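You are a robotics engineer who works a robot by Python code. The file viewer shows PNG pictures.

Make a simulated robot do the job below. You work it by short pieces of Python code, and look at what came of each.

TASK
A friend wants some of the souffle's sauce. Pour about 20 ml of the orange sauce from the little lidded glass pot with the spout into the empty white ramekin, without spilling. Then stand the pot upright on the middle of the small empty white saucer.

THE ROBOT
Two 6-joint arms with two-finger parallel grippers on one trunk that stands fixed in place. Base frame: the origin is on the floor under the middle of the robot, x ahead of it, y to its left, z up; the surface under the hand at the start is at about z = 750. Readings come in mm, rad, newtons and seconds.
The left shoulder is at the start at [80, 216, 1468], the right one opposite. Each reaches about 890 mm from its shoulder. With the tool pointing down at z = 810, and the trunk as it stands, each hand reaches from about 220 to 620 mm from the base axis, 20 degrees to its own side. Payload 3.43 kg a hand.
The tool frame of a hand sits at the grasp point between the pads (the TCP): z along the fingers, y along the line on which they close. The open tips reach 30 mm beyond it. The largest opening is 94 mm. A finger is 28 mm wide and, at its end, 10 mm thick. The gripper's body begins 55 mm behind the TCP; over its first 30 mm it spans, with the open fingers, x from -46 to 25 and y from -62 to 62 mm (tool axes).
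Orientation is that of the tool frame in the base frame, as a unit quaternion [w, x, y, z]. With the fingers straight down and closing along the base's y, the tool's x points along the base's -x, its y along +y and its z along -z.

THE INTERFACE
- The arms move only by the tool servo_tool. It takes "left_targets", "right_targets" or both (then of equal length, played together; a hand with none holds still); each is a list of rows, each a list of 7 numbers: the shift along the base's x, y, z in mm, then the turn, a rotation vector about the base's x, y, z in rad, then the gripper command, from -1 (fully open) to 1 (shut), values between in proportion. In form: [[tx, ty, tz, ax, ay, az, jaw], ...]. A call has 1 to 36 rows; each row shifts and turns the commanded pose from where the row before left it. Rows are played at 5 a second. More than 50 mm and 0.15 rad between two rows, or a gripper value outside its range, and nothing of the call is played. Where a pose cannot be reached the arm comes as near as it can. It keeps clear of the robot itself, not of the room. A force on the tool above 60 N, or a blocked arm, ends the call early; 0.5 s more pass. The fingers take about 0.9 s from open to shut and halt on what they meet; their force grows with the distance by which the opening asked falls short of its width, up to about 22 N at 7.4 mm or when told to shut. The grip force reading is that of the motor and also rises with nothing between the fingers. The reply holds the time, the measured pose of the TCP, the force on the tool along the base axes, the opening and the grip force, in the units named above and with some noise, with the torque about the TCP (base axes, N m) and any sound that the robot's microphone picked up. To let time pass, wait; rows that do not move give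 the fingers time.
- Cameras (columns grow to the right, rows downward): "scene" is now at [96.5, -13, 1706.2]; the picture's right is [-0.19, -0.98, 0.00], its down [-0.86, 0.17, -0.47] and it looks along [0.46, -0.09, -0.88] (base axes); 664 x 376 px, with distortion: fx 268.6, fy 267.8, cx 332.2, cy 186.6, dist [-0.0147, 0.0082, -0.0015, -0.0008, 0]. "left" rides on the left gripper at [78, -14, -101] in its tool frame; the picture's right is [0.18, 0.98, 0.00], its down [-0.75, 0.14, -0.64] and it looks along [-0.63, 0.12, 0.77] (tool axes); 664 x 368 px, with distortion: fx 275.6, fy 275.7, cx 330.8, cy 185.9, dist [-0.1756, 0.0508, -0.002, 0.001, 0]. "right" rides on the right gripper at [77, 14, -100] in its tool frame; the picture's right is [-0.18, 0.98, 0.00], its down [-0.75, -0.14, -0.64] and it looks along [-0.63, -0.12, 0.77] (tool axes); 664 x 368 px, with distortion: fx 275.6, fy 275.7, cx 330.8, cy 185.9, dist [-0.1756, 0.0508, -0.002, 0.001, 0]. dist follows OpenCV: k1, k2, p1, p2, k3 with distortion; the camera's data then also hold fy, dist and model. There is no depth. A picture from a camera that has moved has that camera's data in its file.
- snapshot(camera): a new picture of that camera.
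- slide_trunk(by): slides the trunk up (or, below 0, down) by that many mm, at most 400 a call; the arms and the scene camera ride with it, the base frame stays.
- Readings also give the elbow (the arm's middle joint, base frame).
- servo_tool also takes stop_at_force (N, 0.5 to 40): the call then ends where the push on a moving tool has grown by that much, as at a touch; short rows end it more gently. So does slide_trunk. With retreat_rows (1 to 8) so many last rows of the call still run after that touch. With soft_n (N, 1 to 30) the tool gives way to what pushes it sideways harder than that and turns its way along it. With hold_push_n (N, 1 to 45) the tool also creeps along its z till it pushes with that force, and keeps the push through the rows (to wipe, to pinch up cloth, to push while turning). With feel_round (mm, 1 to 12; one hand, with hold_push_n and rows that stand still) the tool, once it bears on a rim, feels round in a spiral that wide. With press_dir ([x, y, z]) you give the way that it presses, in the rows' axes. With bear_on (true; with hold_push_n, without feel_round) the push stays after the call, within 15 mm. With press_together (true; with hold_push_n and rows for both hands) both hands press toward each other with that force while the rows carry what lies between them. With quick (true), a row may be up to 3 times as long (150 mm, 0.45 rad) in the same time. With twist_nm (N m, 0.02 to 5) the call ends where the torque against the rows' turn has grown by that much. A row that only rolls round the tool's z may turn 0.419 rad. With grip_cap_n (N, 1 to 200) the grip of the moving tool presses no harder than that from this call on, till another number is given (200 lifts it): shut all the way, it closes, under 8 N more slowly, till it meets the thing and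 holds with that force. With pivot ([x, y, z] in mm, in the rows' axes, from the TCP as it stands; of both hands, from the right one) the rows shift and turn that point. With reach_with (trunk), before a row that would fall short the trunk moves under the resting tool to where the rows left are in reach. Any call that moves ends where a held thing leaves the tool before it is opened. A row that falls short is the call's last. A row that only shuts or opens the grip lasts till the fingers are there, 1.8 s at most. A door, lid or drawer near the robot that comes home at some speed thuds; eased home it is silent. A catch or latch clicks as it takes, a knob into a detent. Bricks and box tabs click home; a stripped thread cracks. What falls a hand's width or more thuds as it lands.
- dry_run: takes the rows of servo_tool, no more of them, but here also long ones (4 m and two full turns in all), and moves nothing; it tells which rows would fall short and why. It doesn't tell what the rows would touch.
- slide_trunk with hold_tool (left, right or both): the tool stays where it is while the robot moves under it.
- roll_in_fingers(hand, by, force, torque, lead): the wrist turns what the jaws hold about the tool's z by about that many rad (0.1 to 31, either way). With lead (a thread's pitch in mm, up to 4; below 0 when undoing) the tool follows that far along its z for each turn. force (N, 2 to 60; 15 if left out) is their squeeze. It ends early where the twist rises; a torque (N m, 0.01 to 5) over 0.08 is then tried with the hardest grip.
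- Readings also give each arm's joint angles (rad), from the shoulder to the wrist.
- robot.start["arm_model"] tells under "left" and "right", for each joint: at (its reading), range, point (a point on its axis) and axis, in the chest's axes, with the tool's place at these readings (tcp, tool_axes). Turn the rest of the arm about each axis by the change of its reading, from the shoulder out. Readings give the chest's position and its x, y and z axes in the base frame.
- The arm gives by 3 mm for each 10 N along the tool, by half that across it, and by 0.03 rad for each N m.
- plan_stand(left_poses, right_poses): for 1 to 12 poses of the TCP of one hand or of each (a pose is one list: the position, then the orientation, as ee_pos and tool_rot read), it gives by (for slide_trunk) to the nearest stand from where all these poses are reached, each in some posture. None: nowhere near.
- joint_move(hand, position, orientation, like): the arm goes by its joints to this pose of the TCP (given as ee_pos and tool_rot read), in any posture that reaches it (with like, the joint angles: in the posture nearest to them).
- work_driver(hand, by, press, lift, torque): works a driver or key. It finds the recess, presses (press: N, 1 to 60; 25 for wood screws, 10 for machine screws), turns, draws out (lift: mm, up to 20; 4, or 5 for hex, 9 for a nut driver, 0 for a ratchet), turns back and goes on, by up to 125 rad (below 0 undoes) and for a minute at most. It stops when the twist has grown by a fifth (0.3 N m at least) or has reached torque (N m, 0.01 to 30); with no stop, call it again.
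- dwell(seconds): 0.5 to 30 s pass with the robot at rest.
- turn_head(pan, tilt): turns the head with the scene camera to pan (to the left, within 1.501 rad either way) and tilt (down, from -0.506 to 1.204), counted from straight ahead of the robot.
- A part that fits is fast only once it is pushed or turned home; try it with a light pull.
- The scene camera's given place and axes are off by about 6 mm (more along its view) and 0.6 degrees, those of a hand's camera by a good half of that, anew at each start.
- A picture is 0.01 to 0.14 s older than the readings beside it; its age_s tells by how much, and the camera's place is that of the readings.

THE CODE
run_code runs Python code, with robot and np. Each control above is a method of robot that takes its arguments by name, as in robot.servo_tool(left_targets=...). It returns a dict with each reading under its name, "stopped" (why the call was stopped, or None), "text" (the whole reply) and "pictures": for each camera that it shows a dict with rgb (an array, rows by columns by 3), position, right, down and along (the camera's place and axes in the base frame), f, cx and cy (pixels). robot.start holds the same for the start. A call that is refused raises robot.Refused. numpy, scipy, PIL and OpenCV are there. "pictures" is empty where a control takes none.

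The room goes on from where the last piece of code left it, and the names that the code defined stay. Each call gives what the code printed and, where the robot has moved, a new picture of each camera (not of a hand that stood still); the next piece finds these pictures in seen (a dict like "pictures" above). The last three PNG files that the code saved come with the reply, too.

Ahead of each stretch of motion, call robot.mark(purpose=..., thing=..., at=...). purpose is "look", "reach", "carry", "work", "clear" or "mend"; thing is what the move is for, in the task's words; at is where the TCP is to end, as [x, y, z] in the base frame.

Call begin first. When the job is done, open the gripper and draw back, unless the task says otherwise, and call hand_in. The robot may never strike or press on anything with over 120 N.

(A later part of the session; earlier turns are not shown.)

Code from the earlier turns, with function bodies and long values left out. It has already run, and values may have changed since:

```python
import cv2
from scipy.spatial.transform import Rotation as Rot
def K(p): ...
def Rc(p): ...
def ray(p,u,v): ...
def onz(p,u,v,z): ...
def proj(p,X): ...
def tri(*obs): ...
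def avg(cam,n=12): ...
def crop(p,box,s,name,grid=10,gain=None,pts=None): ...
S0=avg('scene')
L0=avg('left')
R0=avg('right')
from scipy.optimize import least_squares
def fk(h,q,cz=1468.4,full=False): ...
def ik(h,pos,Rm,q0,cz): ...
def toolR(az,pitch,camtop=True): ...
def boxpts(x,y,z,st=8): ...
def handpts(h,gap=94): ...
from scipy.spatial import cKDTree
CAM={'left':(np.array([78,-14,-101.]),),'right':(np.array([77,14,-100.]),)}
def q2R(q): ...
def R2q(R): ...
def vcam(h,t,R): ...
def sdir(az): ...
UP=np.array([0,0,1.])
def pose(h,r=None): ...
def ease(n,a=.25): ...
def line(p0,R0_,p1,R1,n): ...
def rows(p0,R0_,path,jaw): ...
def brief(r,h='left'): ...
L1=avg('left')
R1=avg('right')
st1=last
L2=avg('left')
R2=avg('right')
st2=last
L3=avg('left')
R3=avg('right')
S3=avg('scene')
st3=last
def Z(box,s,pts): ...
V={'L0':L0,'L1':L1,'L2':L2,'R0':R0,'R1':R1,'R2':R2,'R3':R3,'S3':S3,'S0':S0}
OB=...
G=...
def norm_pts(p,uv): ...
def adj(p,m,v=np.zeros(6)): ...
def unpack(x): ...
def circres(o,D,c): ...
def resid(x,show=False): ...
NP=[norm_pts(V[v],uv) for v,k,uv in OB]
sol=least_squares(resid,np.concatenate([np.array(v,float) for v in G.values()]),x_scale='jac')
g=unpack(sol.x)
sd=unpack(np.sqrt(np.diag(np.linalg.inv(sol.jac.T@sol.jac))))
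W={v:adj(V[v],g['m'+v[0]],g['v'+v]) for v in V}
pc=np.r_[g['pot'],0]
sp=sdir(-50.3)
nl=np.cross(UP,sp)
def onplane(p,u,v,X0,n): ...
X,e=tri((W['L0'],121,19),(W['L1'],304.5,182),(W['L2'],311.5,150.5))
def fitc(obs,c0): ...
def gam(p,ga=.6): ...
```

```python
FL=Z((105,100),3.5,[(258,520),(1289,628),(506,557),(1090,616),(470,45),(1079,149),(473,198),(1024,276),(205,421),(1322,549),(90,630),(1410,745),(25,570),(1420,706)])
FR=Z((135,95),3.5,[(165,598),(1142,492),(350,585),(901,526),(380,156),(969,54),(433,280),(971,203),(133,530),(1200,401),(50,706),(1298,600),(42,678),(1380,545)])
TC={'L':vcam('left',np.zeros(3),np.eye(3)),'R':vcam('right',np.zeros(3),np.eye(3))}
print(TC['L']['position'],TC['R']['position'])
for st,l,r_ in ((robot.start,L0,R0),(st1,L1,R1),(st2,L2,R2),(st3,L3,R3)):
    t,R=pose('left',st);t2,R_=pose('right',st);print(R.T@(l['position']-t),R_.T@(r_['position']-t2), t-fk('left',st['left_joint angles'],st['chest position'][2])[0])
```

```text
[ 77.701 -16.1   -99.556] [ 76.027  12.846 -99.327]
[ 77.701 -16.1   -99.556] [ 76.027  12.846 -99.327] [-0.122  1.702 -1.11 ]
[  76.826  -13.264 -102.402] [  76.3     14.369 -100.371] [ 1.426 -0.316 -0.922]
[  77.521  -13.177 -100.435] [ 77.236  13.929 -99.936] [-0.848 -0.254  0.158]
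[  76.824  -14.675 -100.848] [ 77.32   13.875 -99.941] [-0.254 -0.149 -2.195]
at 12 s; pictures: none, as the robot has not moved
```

```python
CAM['left']=(np.array([77.5,-14.1,-100.9]),CAM['left'][1]);CAM['right']=(np.array([76.9,13.9,-100.]),CAM['right'][1])
TC={'L':vcam('left',np.zeros(3),np.eye(3)),'R':vcam('right',np.zeros(3),np.eye(3))}
G={k:list(v) for k,v in g.items()}
G['F']=[25,36,-62,25,20,-62,12,47,30,-12,47,30,25,41,-55,25,41,-72,10,62,-60]
NF={'L':norm_pts(L0,FL),'R':norm_pts(R0,FR)}
def resid2(x,show=False):
    g=unpack(x);F=g['F'].reshape(-1,3);X=np.stack([F*[1,-1,1],F],1).reshape(-1,3);out=[resid(x,show)]
    w=np.repeat([.4,.4,.8,1.2,1,1.2,1.2],2)[:,None]
    for c in 'LR':
        p=adj(TC[c],g['m'+c]);Y=(X-p['position'])@Rc(p).T;e=(Y[:,:2]/Y[:,2:]-NF[c][:,:2])*275
        if show:print(c,np.linalg.norm(e,axis=1))
        out.append((e/w).ravel())
    out.append(np.array([F[2,1]-47.2,F[3,1]-47.2,(F[2,2]-29.7),(F[3,2]-29.7),(F[2,0]+F[3,0])])/.5)
    return np.concatenate(out)
sol=least_squares(resid2,np.concatenate([np.array(v,float) for v in G.values()]),x_scale='jac');resid2(sol.x,True)
g=unpack(sol.x);sd=unpack(np.sqrt(np.diag(np.linalg.inv(sol.jac.T@sol.jac))));print()
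for k in g:print(k,g[k],sd[k] if k[0] not in 'vF' else '')
W={v:adj(V[v],g['m'+v[0]],g['v'+v]) for v in V}
```

```text
R3 rim 0.38; R0 rim 0.61; R0 sring 0.32; R0 sout 0.72; L1 sring 0.37; L1 sout 0.98; S3 sring 0.2; S3 sout 0.33; L2 lid 0.48; L2 body 0.53; L2 liq 0.37; L2 knob 0.51; L1 lid 0.33; L1 body 0.44; L1 liq 0.54; L1 knob 0.73; L0 lid 0.35; L0 body 0.45; L0 liq 0.25; R2 body 0.59; R2 liq 0.53; R2 knob 0.3; R1 body 0.33; L0 tl 0.12; L1 tl 0.1; L2 tl 0.18; L0 tr 0.29; L1 tr 0.24; L2 tr 0.33; L0 hole 0.63; L1 hole 0.51; S3 hole 0.12; L1 quen 0.59; L2 quen 1.04; S3 quen 0.08; R2 quen 0.54; L0 quen 1.12; L [0.077 0.133 0.169 0.155 0.707 0.274 0.712 0.739 0.48  0.966 0.223 0.722
 0.796 0.166]
R [0.193 0.217 0.221 0.239 0.759 0.289 0.759 0.501 0.547 0.133 0.917 1.403
 0.407 0.634]

rim [ 617.203 -360.251  795.038   42.179] [1.68  1.051 2.639 0.437]
sring [ 609.265 -191.963  750.92    33.24 ] [0.958 1.047 1.46  0.241]
sout [ 609.391 -191.805  765.832   74.396] [0.959 1.045 1.413 0.311]
pot [531.917 206.8  ] [0.697 0.817]
lid [810.918  23.918] [1.248 0.142]
liq [772.936  32.105] [1.358 0.191]
body [782.957  36.798  31.692] [1.325 0.205 0.765]
knob [828.736] [1.322]
tl [578.653 157.843 800.032] [1.424 2.056 2.634]
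tr [571.084 152.346 800.69 ] [1.39  2.169 2.706]
hole [642.171  98.084 832.575] [1.443 1.845 1.865]
quen [537.34  136.781 772.318] [0.769 1.057 1.366]
mL [ 2.107 -2.405 -0.875  0.001 -0.004  0.   ] [0.289 0.456 0.893 0.002 0.002 0.001]
mR [ 1.609  0.434 -5.822 -0.002 -0.001 -0.001] [0.343 0.457 0.913 0.002 0.002 0.001]
mS [ 0.318 -1.263 -1.971 -0.002  0.001 -0.005] [4.114 4.007 3.66  0.005 0.005 0.005]
vL0 [-0.501 -1.034 -0.416 -0.    -0.    -0.001] 
vL1 [ 0.185 -0.02  -0.046  0.     0.001  0.001] 
vL2 [ 1.634  1.191  0.136 -0.    -0.     0.001] 
vR0 [-0.154  0.063  0.426  0.    -0.001  0.   ] 
vR1 [ 0.189 -0.171  0.041 -0.     0.    -0.   ] 
vR2 [-0.282 -0.083 -0.253 -0.001 -0.     0.   ] 
vR3 [-1.076  0.068  0.02   0.    -0.    -0.   ] 
vS3 [ 0.005 -0.014  0.093 -0.     0.    -0.   ] 
vS0 [ 0.  0. -0. -0. -0.  0.] 
F [ 23.25   38.703 -61.98   23.193  21.271 -61.921  13.311  47.125  29.829
 -13.29   47.072  29.764  22.232  46.64  -53.174  22.395  46.334 -71.711
  12.511  59.746 -62.827]
at 12 s; pictures: none, as the robot has not moved
```

```python
TL=adj(TC['L'],g['mL'])
print(np.array([onplane(TL,*uv,np.array([13.5,0,0]),np.array([1.,0,0])) for uv in ((238.8,113),(225,112),(218,116),(209,128),(204,137),(192,138),(185,146),(147,203))]).round(1).tolist())
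crop(L0,(120,60,200,150),10,'a.png',gain=1)
print('pan rim',fitc([(W['L2'],Z((120,0),3.2,[(245,228),(290,260),(360,273),(450,258),(520,205)])),(W['L0'],Z((0,0),3.5,[(440,292),(500,335),(540,390),(548,425)]))],[630,215,810,50]))
print('pan base',fitc([(W['L2'],Z((120,0),3.2,[(262,305),(320,352),(390,366),(470,348),(520,300)])),(W['L0'],Z((0,0),3.5,[(480,255),(540,280),(582,330),(590,380)]))],[630,215,755,48]))
# plate near edge: rays of L2 at several heights, projected in R2 and S3
edge=Z((120,0),3.2,[(1003,380),(940,425),(870,470),(800,530),(740,582),(670,635),(610,695),(555,757)])
pts=[]
for z in (762,769):
    E=np.array([onz(W['L2'],*uv,z) for uv in edge]);print(z,E[:,:2].round().tolist());pts+=list(proj(W['R2'],E))
crop(R2,(520,235,610,310),10,'b.png',gain=1,grid=5,pts=pts)
def shift(a,b,box):
    A=np.asarray(a['rgb'],np.float32)[box[1]:box[3],box[0]:box[2]].mean(2);B=np.asarray(b['rgb'],np.float32)[box[1]:box[3],box[0]:box[2]].mean(2)
    return cv2.findTransformECC(A,B,np.eye(2,3,dtype=np.float32),cv2.MOTION_TRANSLATION,(3,200,1e-7),None,3)[1][:,2]
print(shift(L2,L3,(265,80,360,195)),L2['position'],L3['position'],W['L2']['position'])
```

```text
[[13.5, -47.2, 29.3], [13.5, -54.1, 28.2], [13.5, -56.1, 23.0], [13.5, -56.2, 10.5], [13.5, -55.7, 2.4], [13.5, -60.3, 0.3], [13.5, -60.7, -6.3], [13.5, -59.8, -40.6]]
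pan rim [636.238 208.262 807.007  46.368]
pan base [634.508 209.613 766.306  46.165]
762 [[466.0, 77.0], [470.0, 112.0], [475.0, 145.0], [476.0, 179.0], [477.0, 206.0], [480.0, 233.0], [478.0, 258.0], [476.0, 281.0]]
769 [[466.0, 84.0], [470.0, 118.0], [474.0, 150.0], [476.0, 183.0], [476.0, 209.0], [479.0, 235.0], [478.0, 260.0], [475.0, 282.0]]
[0.435 0.352] [451.7 314.  998. ] [453.4 315.  996.7] [ 453.445  312.512 1000.086]
at 12 s; pictures: a.png, b.png
```

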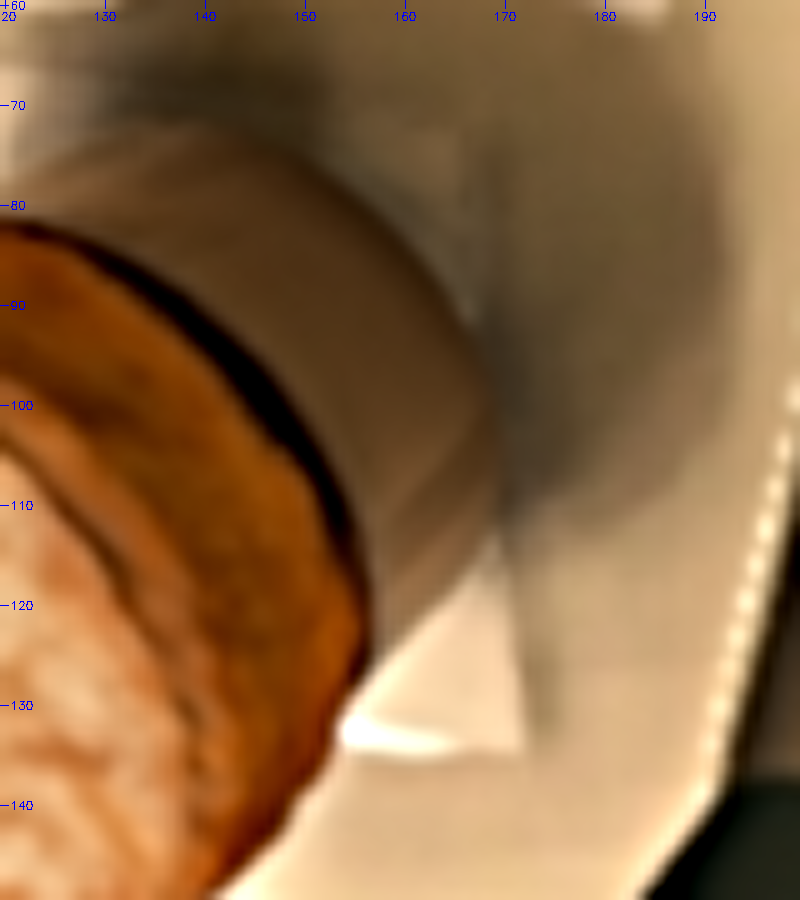

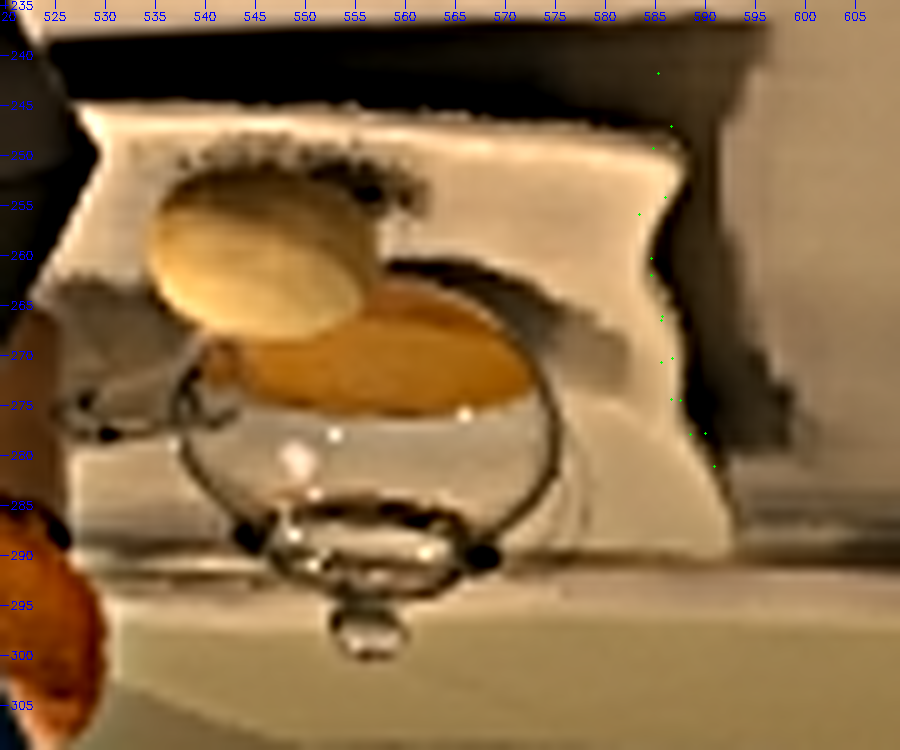

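```python
tnow,Rnow=pose('left');ttrue=W['L2']['position']-Rnow@TL['position'];print(tnow,ttrue)
C=np.r_[g['pot'],g['body'][0]];tip=(g['tl']+g['tr'])/2;azp=np.degrees(np.arctan2(*(tip-C)[[1,0]]));print(azp,tip-C)
RG=toolR(-50.2,30);Ct=np.array([-5,0,16.]);tG=C-RG@Ct;print(tG)
tA=tG-24*RG[:,2]+4*UP
pl=line(ttrue,Rnow,tA,RG,10)
robot.mark(purpose='reach',thing='the little lidded glass pot',at=[float(x) for x in tG])
last=robot.servo_tool(left_targets=rows(ttrue,Rnow,pl,-.81));brief(last)
L4=avg('left');st4=last
def circ(c,r,n=60):
    a=np.linspace(0,2*np.pi,n,endpoint=False);return np.array(c)+r*np.c_[np.cos(a),np.sin(a),0*a]
p=adj(vcam('left',tA,RG),g['mL'])
crop(L4,(170,0,480,260),4,'a.png',gain=.7,grid=20,pts=proj(p,np.vstack([circ(np.r_[g['pot'],g['lid'][0]],g['lid'][1]),circ(np.r_[g['pot'],g['liq'][0]],g['liq'][1]),g['tl'],g['tr']])))
```

```text
[473.6 267.7 879.9] [473.792 268.472 880.709]
-50.28373880652798 [ 42.952 -51.706  17.403]
[524.647 215.525 795.288]
t 14.5 stopped None {'ee_pos': [511.4, 230.5, 810.5], 'tool_rot': [0.213, 0.784, -0.367, 0.454], 'contact_force': [-0.2, 0.6, 0.7], 'wrist_torque': [-0.01, 0.01, 0.02], 'finger_gap': 85.2, 'finger_force': 0.1, 'joint angles': [0.447, -0.002, 0.0, 1.836, 1.004, -1.494, 1.923], 'elbow': [109.9, 231.7, 866.7], "joints allow a turn about the tool's z of": [4.887, -1.047]} [0.3, 0.4, 1229.9]
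  > left joints allow a turn about the tool's z of: [4.887, -1.047]
at 14 s; pictures: scene, left, a.png
```

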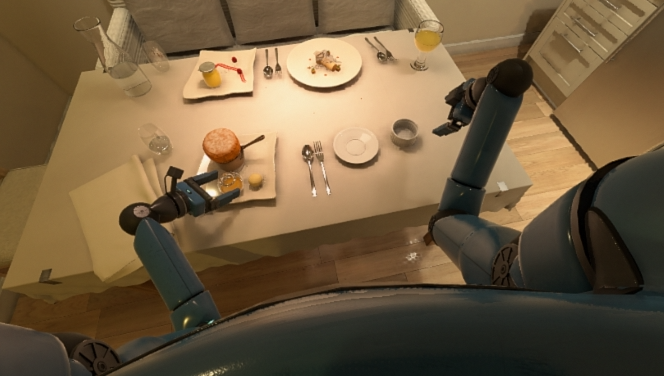

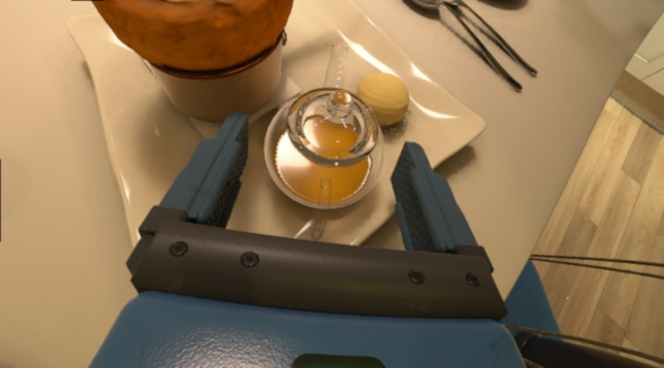

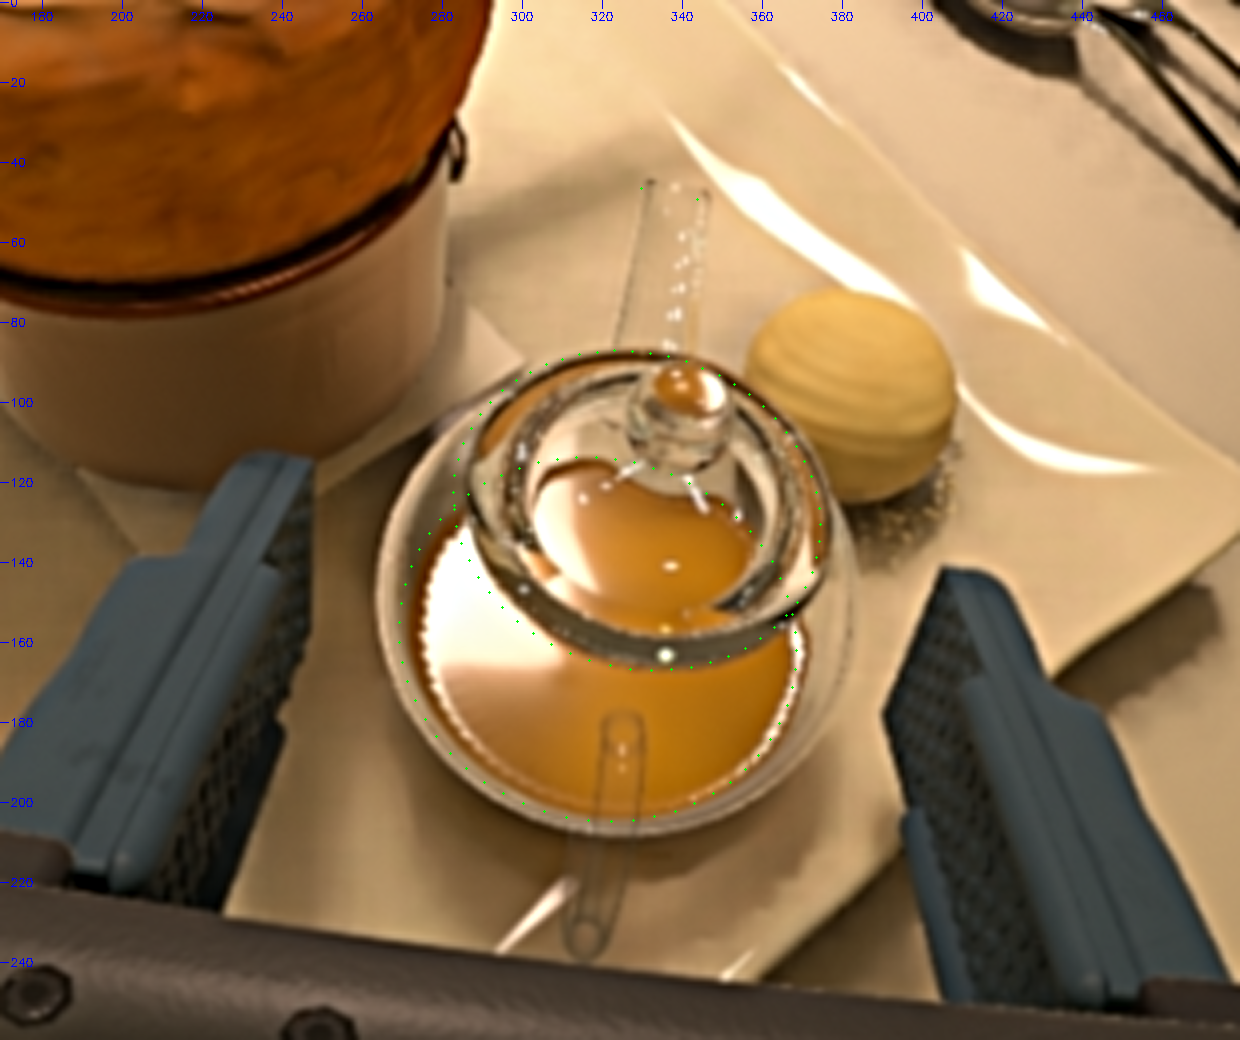

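```python
V['L4']=L4
OB+=[('L4','lid',Z((170,0),4,[(463,490),(480,425),(545,368),(640,348),(730,372),(800,435),(833,520),(815,595),(750,650),(665,669),(570,642),(495,580)])),
('L4','body',Z((170,0),4,[(374,600),(392,510),(445,432),(395,690),(470,785),(550,828),(620,838),(720,815),(800,752),(848,670),(858,600),(846,525)])),
('L4','liq',Z((170,0),4,[(408,615),(422,555),(455,512),(428,700),(490,778),(560,813),(625,821),(700,800),(775,738),(812,650)])),
('L4','knob',Z((170,0),4,[(680,410)])),('L4','tl',Z((170,0),4,[(649,182)])),('L4','tr',Z((170,0),4,[(708,193)]))]
NP=[norm_pts(V[v],uv) for v,k,uv in OB]
G={k:list(v) for k,v in g.items()};G['vL4']=[0]*6
sol=least_squares(resid2,np.concatenate([np.array(v,float) for v in G.values()]),x_scale='jac');resid2(sol.x,True)
g=unpack(sol.x);sd=unpack(np.sqrt(np.diag(np.linalg.inv(sol.jac.T@sol.jac))));print()
for k in g:print(k,g[k],sd[k] if k[0] not in 'vF' else '')
W={v:adj(V[v],g['m'+v[0]],g['v'+v]) for v in V}
TL=adj(TC['L'],g['mL'])
def totool(p,X): return Rc(TL).T@(Rc(p)@(np.array(X)-p['position']))+TL['position']
C=np.r_[g['pot'],g['body'][0]];tip=(g['tl']+g['tr'])/2
print(totool(W['L4'],C),totool(W['L4'],tip),RG.T@(C-tA))
R4=avg('right');crop(R4,(500,235,640,330),8,'a.png',gain=1)
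```

```text
R3 rim 0.38; R0 rim 0.61; R0 sring 0.32; R0 sout 0.72; L1 sring 0.37; L1 sout 0.99; S3 sring 0.2; S3 sout 0.33; L2 lid 0.47; L2 body 0.61; L2 liq 0.38; L2 knob 0.57; L1 lid 0.32; L1 body 0.53; L1 liq 0.53; L1 knob 0.72; L0 lid 0.33; L0 body 0.49; L0 liq 0.31; R2 body 0.61; R2 liq 0.53; R2 knob 0.17; R1 body 0.29; L0 tl 0.29; L1 tl 0.18; L2 tl 0.25; L0 tr 0.55; L1 tr 0.26; L2 tr 0.14; L0 hole 0.64; L1 hole 0.51; S3 hole 0.14; L1 quen 0.61; L2 quen 1.03; S3 quen 0.03; R2 quen 0.52; L0 quen 1.13; L4 lid 0.42; L4 body 0.56; L4 liq 0.7; L4 knob 0.23; L4 tl 0.24; L4 tr 0.31; L [0.079 0.139 0.184 0.164 0.696 0.285 0.706 0.76  0.503 0.978 0.226 0.753
 0.821 0.207]
R [0.227 0.238 0.242 0.257 0.734 0.383 0.836 0.4   0.549 0.102 0.878 1.38
 0.375 0.656]

rim [ 617.147 -360.281  794.766   42.229] [1.676 1.047 2.638 0.437]
sring [ 608.8   -192.097  751.336   33.213] [0.913 1.038 1.398 0.24 ]
sout [ 608.927 -191.938  766.238   74.335] [0.914 1.036 1.354 0.306]
pot [531.642 206.235] [0.625 0.722]
lid [810.733  24.013] [1.129 0.122]
liq [772.73   32.217] [1.231 0.164]
body [782.246  36.637  31.822] [1.191 0.188 0.705]
knob [828.894] [1.138]
tl [577.868 158.315 801.431] [1.289 1.765 2.161]
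tr [570.267 152.593 801.942] [1.252 1.882 2.227]
hole [641.8    97.692 832.706] [1.397 1.809 1.817]
quen [537.024 136.187 772.198] [0.711 0.982 1.279]
mL [ 2.067 -2.418 -1.119  0.001 -0.004  0.   ] [0.274 0.445 0.881 0.002 0.002 0.001]
mR [ 1.63   0.479 -6.087 -0.003 -0.001 -0.001] [0.337 0.447 0.898 0.002 0.002 0.001]
mS [ 0.466 -1.234 -1.626 -0.002  0.001 -0.005] [4.112 4.005 3.641 0.005 0.005 0.005]
vL0 [-0.771 -1.124 -0.334 -0.001  0.    -0.001] 
vL1 [-0.053 -0.435 -0.161  0.     0.     0.001] 
vL2 [ 1.313  0.801  0.054 -0.    -0.     0.001] 
vR0 [-0.132  0.014  0.45   0.    -0.001  0.   ] 
vR1 [ 0.176 -0.216 -0.147 -0.     0.     0.   ] 
vR2 [-0.319 -0.076 -0.3   -0.001 -0.     0.   ] 
vR3 [-1.124  0.089 -0.     0.    -0.    -0.   ] 
vS3 [ 0.009 -0.021  0.081 -0.     0.    -0.   ] 
vS0 [-0.  0. -0.  0.  0.  0.] 
F [ 23.217  38.833 -62.036  23.151  21.346 -61.972  13.378  47.192  29.847
 -13.295  47.128  29.791  22.205  46.79  -53.207  22.358  46.489 -71.8
  12.461  59.929 -62.895] 
vL4 [0.901 0.967 0.358 0.    0.    0.   ] 
[-8.25   1.288 42.585] [41.726  1.252 90.116] [-8.951  0.573 42.58 ]
at 14 s; pictures: a.png
```

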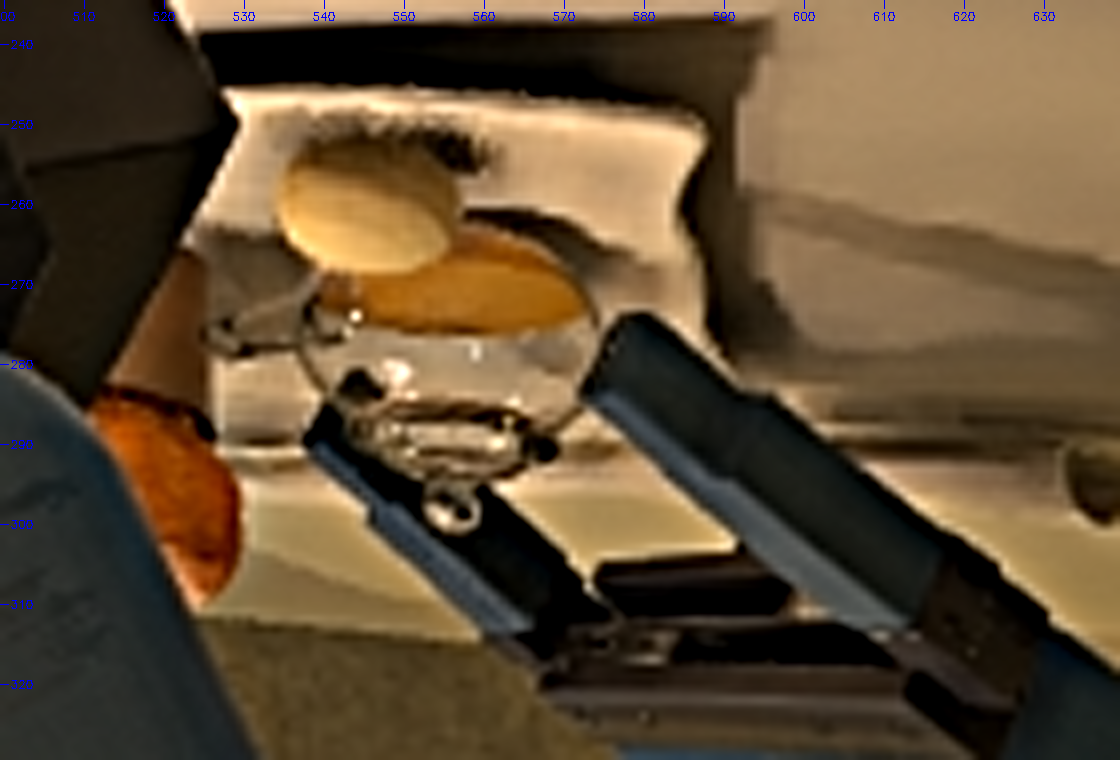

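```python
dlt=RG@(totool(W['L4'],C)-np.array([-4,0,15.5]));t0,_=pose('left');tG=t0+dlt
robot.mark(purpose='reach',thing='the little lidded glass pot',at=[float(x) for x in tG])
last=robot.servo_tool(left_targets=rows(t0,RG,line(t0,RG,tG,RG,7),-.81),stop_at_force=4);brief(last)
L5=avg('left');st5=last
if not last['stopped']:
    last=robot.servo_tool(left_targets=[[0,0,0,0,0,0,1]]*2,grip_cap_n=16);brief(last)
    L6=avg('left');st6=last;R6=avg('right')
    print(shift(L5,L6,(300,130,410,220)))
    crop(L6,(220,30,460,260),5,'a.png',gain=.7,grid=20)
    crop(R6,(500,235,640,330),8,'b.png',gain=1)
```

```text
t 16.3 stopped None {'ee_pos': [524.6, 212.8, 793.4], 'tool_rot': [0.213, 0.784, -0.367, 0.453], 'contact_force': [0.4, -0.3, -1.1], 'wrist_torque': [-0.01, 0.0, -0.01], 'finger_gap': 85.2, 'finger_force': 0.1, 'joint angles': [0.384, 0.005, 0.0, 1.772, 0.991, -1.414, 1.908], 'elbow': [119.9, 229.7, 866.9], "joints allow a turn about the tool's z of": [4.887, -1.047]} [0.2, 0.4, 1229.9]
  > left joints allow a turn about the tool's z of: [4.887, -1.047]
t 17.6 stopped None {'ee_pos': [524.2, 212.9, 793.8], 'tool_rot': [0.213, 0.784, -0.367, 0.453], 'contact_force': [0.1, -0.3, -0.1], 'mean force': [-0.18, 0.11, 0.64], 'wrist_torque': [-0.04, 0.0, 0.01], 'finger_gap': 72.5, 'finger_force': 12.8, 'joint angles': [0.386, 0.005, 0.0, 1.773, 0.991, -1.415, 1.909], 'elbow': [119.9, 229.7, 866.9], "joints allow a turn about the tool's z of": [4.887, -1.047]} [0.1, 0.3, 1229.9]
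  > left joints allow a turn about the tool's z of: [4.887, -1.047]
[ 0.094 -0.089]
at 18 s; pictures: scene, left, a.png, b.png
```

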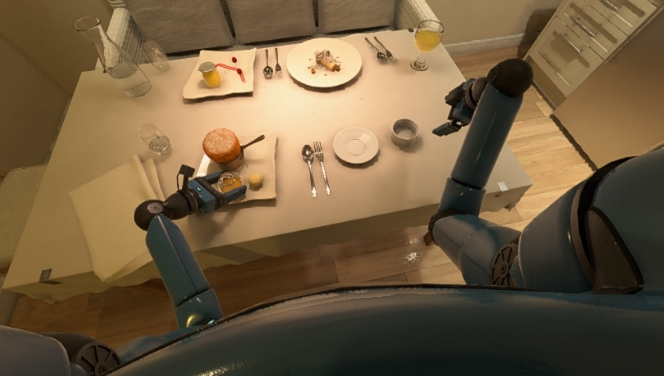

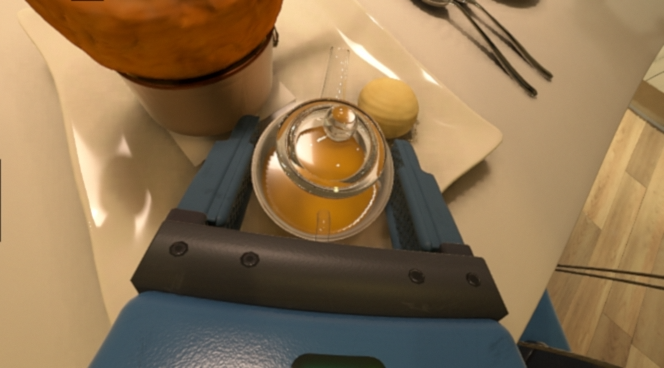

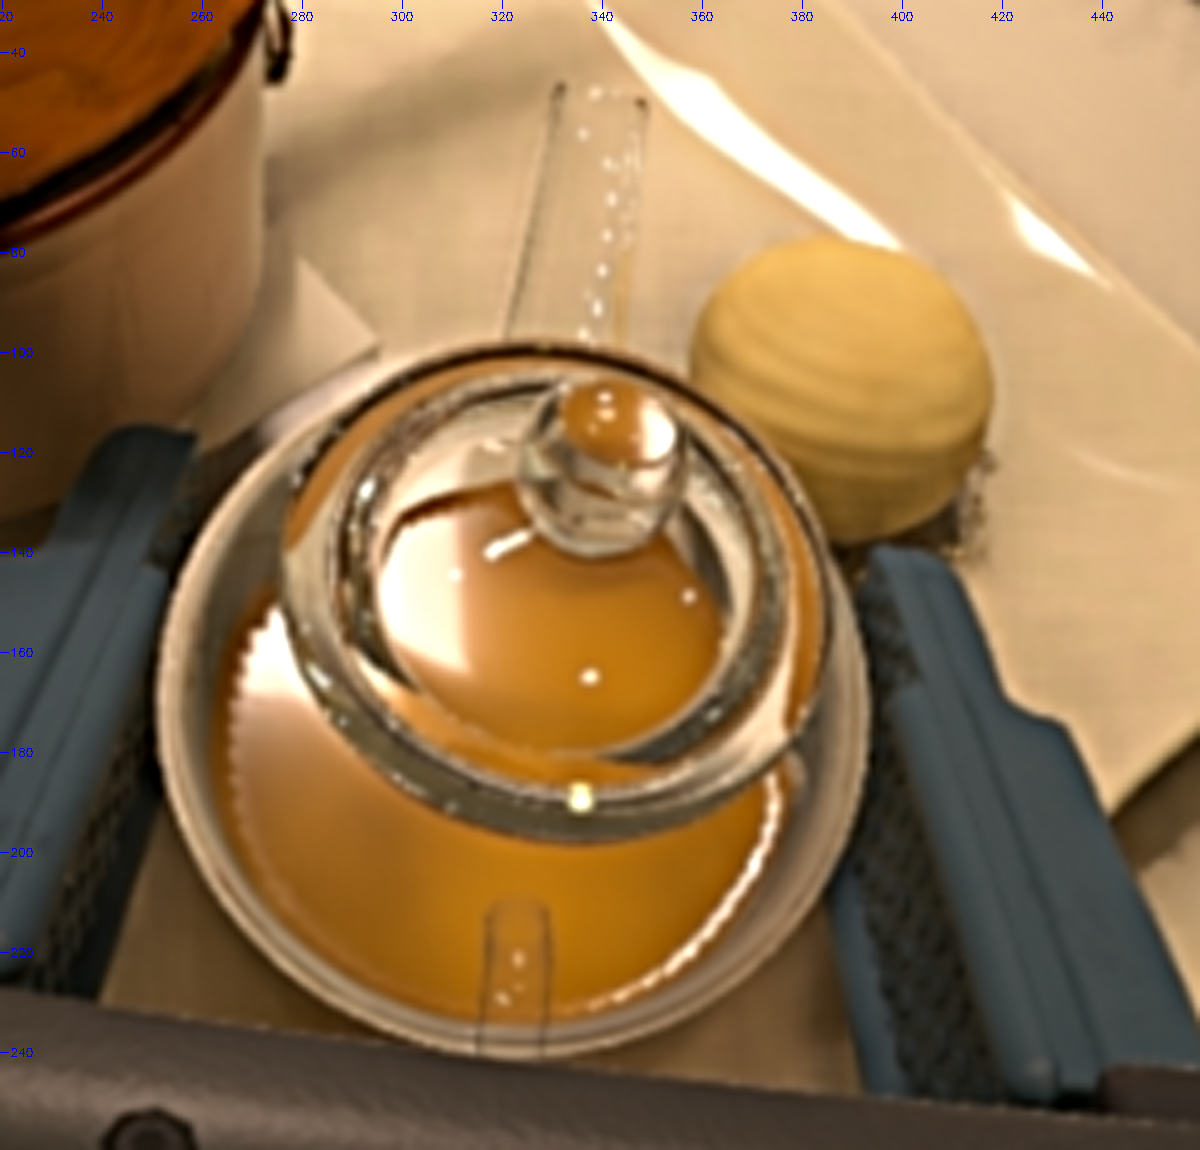

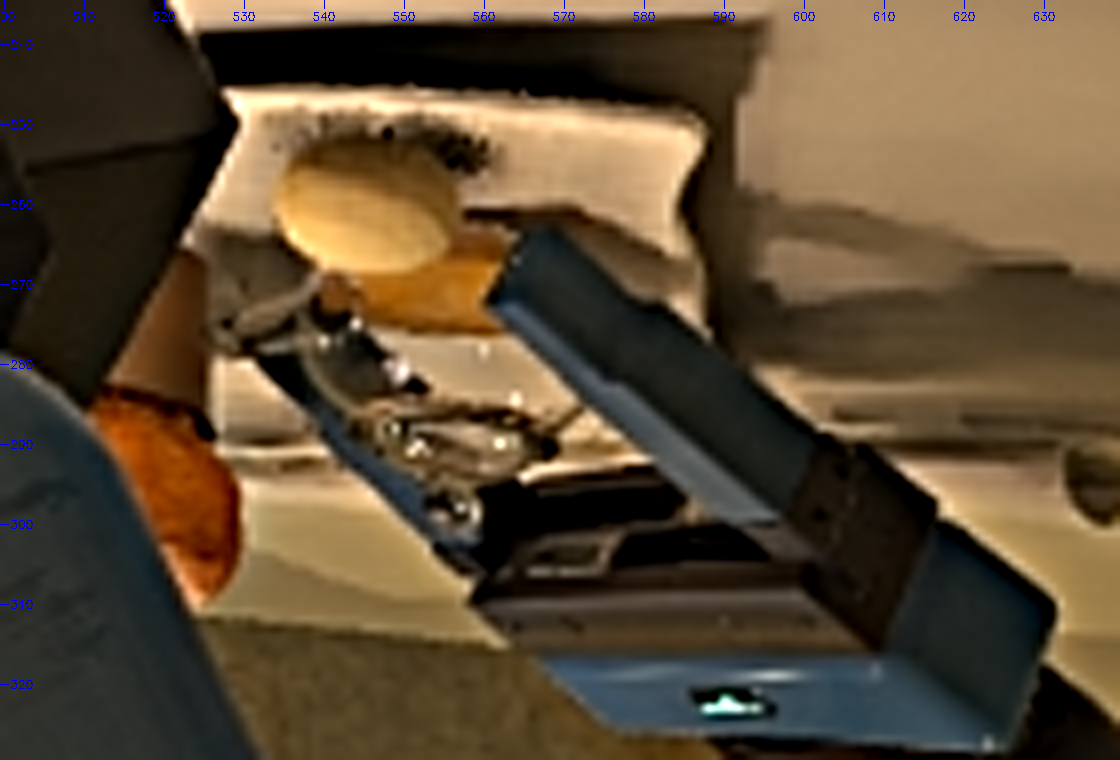

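```python
t0=tG.copy();t1=t0+np.array([-6,-6,52.])
robot.mark(purpose='carry',thing='the little lidded glass pot',at=[float(x) for x in t1])
last=robot.servo_tool(left_targets=rows(t0,RG,line(t0,RG,t1,RG,8),1));brief(last);cmdL=(t1,RG)
L7=avg('left');R7=avg('right');st7=last
print(shift(L6,L7,(285,105,385,200)))
crop(L7,(220,30,460,260),5,'a.png',gain=.7,grid=20)
crop(R7,(500,255,640,350),8,'b.png',gain=1)
```

```text
t 19.6 stopped None {'ee_pos': [517.6, 208.7, 845.1], 'tool_rot': [0.213, 0.784, -0.367, 0.453], 'contact_force': [1.3, -0.1, -1.1], 'wrist_torque': [0.0, 0.04, -0.01], 'finger_gap': 72.5, 'finger_force': 13.7, 'joint angles': [0.38, 0.007, 0.0, 1.937, 0.974, -1.503, 2.051], 'elbow': [118.5, 230.7, 867.4], "joints allow a turn about the tool's z of": [5.061, -0.873]} [0.4, 0.4, 1229.9]
  > left joints allow a turn about the tool's z of: [5.061, -0.873]
[-0.224  0.125]
at 20 s; pictures: scene, left, a.png, b.png
```

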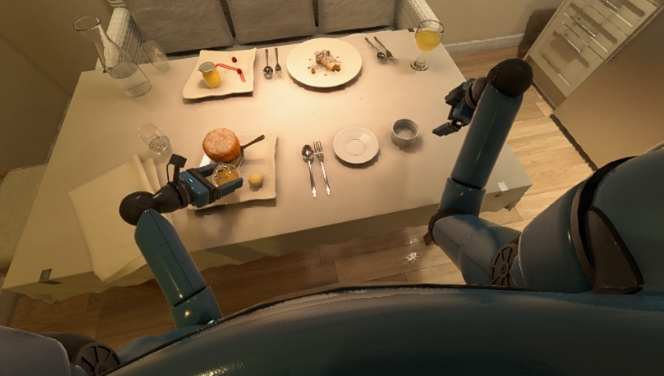

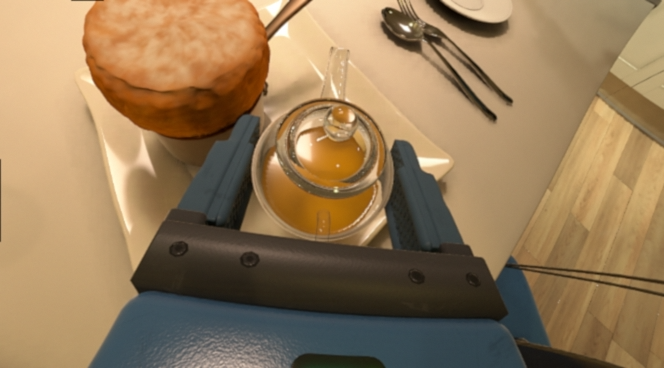

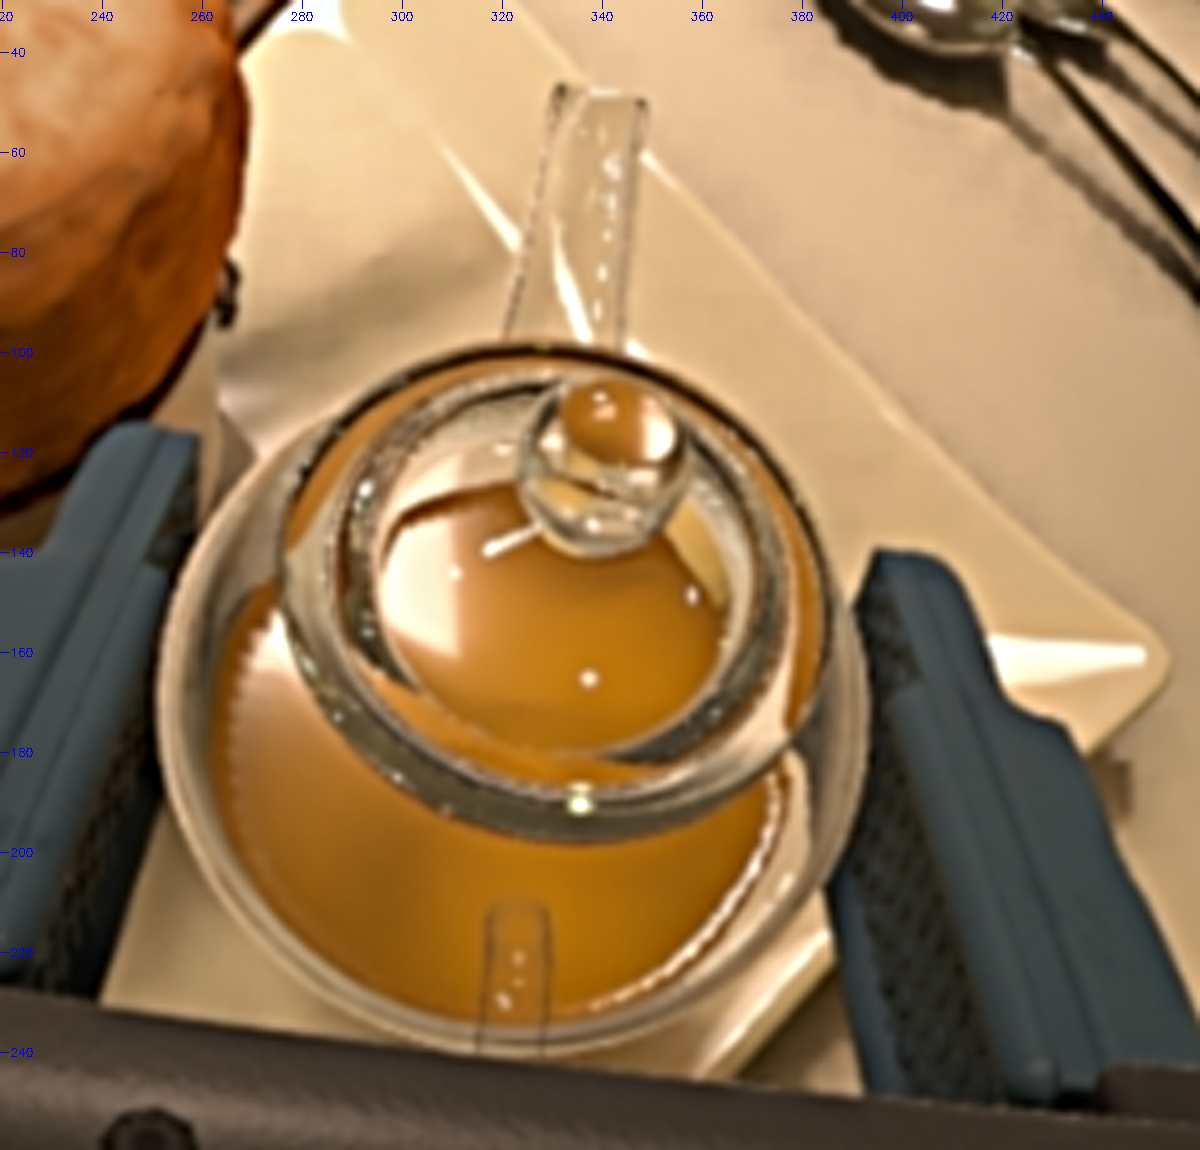

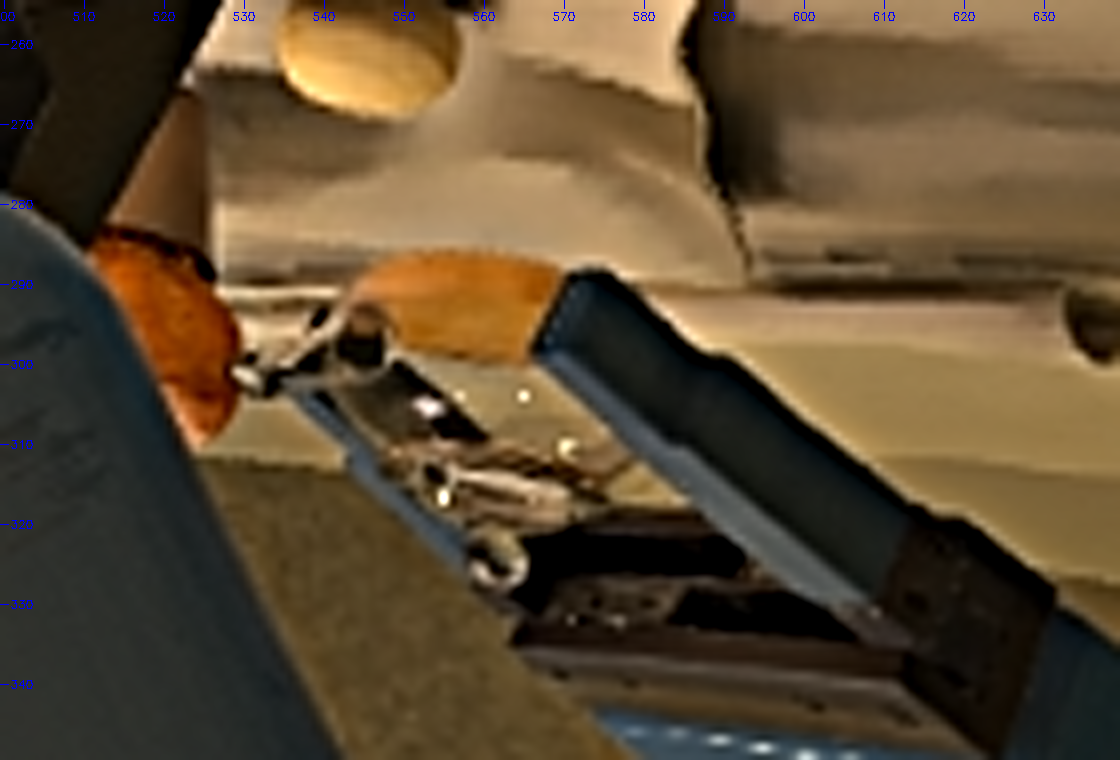

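```python
Ct=np.array([-4,0,15.5]);AZ=-63;s=sdir(AZ);ramc=np.r_[g['rim'][:2],0]
Cp=ramc-84*s+838*UP
RP=toolR(AZ,30);tp=Cp-RP@Ct
pl=line(*cmdL,tp,RP,24)
q=last['left_joint angles']
tr_,Rr=pose('right');TR=cKDTree(handpts('right')@Rr.T+tr_)
for p,R in pl[2::3]+[(Cp-toolR(AZ,30+t)@Ct,toolR(AZ,30+t)) for t in (10,20,30,40)]:
    q,e=ik('left',p,R,q,1230);J=fk('left',q,1230,True)[2];print(p.round(),q,round(e,1),J[3].round(),J[5].round(),round(TR.query(handpts('left',73)@R.T+p)[0].min()))
rl=rows(*cmdL,pl+[(Cp-toolR(AZ,30+t)@Ct,toolR(AZ,30+t)) for t in (8,16,24,32,40)],1)
print(robot.dry_run(left_targets=rl)['text'])
print(proj(W['R3'],[Cp,Cp+66*s+19*UP,Cp+68*s-10*UP]))
```

```text
[520. 187. 845.] [ 0.321 -0.002  0.     1.942  0.951 -1.463  2.073] 0.0 [114. 227. 868.] [408. 325. 948.] 498
[527. 127. 846.] [ 0.151 -0.009  0.     1.952  0.886 -1.36   2.156] 0.0 [113. 221. 867.] [419. 267. 948.] 441
[537.  46. 847.] [-0.07   0.022  0.     1.918  0.787 -1.231  2.274] 0.0 [125. 212. 869.] [433. 191. 949.] 366
[546. -34. 847.] [-0.269  0.096  0.     1.832  0.686 -1.121  2.387] 0.0 [149. 197. 873.] [448. 114. 950.] 288
[ 555. -114.  848.] [-0.435  0.206  0.     1.693  0.599 -1.024  2.477] 0.0 [180. 169. 883.] [463.  37. 950.] 210
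[ 565. -195.  849.] [-0.57   0.345  0.     1.497  0.538 -0.925  2.535] 0.0 [212. 131. 902.] [478. -40. 951.] 135
[ 572. -255.  849.] [-0.653  0.47   0.     1.303  0.516 -0.839  2.55 ] 0.0 [236.  96. 924.] [489. -98. 951.] 85
[ 574. -275.  849.] [-0.678  0.518  0.     1.225  0.514 -0.806  2.548] 0.0 [244.  83. 934.] [ 493. -117.  952.] 71
[ 575. -277.  851.] [-0.694  0.593  0.     1.194  0.37  -0.99   2.663] 0.0 [259.  66. 950.] [ 503. -137.  983.] 72
[ 576. -279.  852.] [-0.713  0.69   0.     1.107  0.269 -1.15   2.728] 0.0 [276.  46. 974.] [ 516. -162. 1009.] 70
[ 577. -282.  853.] [-0.733  0.809  0.     0.953  0.189 -1.273  2.765] 0.0 [ 294.   23. 1007.] [ 530. -190. 1031.] 57
[ 578. -284.  854.] [-0.753  0.97   0.     0.687  0.12  -1.329  2.785] 0.0 [ 313.   -3. 1056.] [ 546. -221. 1047.] 48
every row is in reach
[[421.438 178.046]
 [359.36  167.315]
 [364.637 143.188]]
at 20 s; pictures: scene
```

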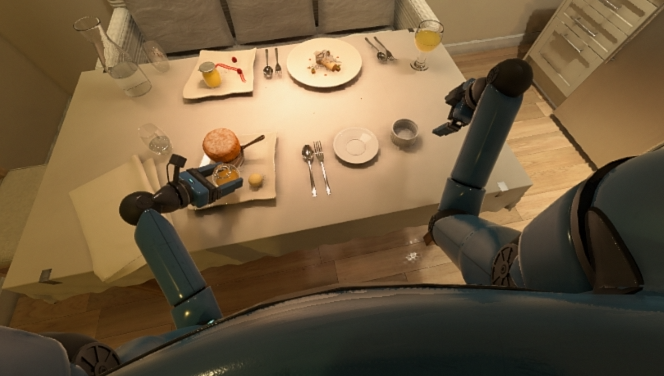

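```python
robot.mark(purpose='carry',thing='the little lidded glass pot',at=[float(x) for x in tp])
last=robot.servo_tool(left_targets=rows(*cmdL,pl,1));brief(last);cmdL=(tp,RP)
L8=avg('left');R8=avg('right');S8=avg('scene');st8=last
crop(L8,(220,0,460,250),4.5,'a.png',gain=.7,grid=20)
crop(R8,(305,40,485,230),6,'b.png',gain=.7)
```

```text
t 24.9 stopped None {'ee_pos': [574.0, -276.0, 850.8], 'tool_rot': [0.259, 0.74, -0.452, 0.426], 'contact_force': [0.0, 0.7, -0.7], 'wrist_torque': [0.0, 0.03, -0.02], 'finger_gap': 72.5, 'finger_force': 13.0, 'joint angles': [-0.681, 0.518, 0.0, 1.234, 0.499, -0.813, 2.564], 'elbow': [244.0, 82.0, 931.6], "joints allow a turn about the tool's z of": [5.585, -0.349]} [0.5, 0.1, 1229.9]
  > left joints allow a turn about the tool's z of: [5.585, -0.349]
at 25 s; pictures: scene, left, a.png, b.png
```

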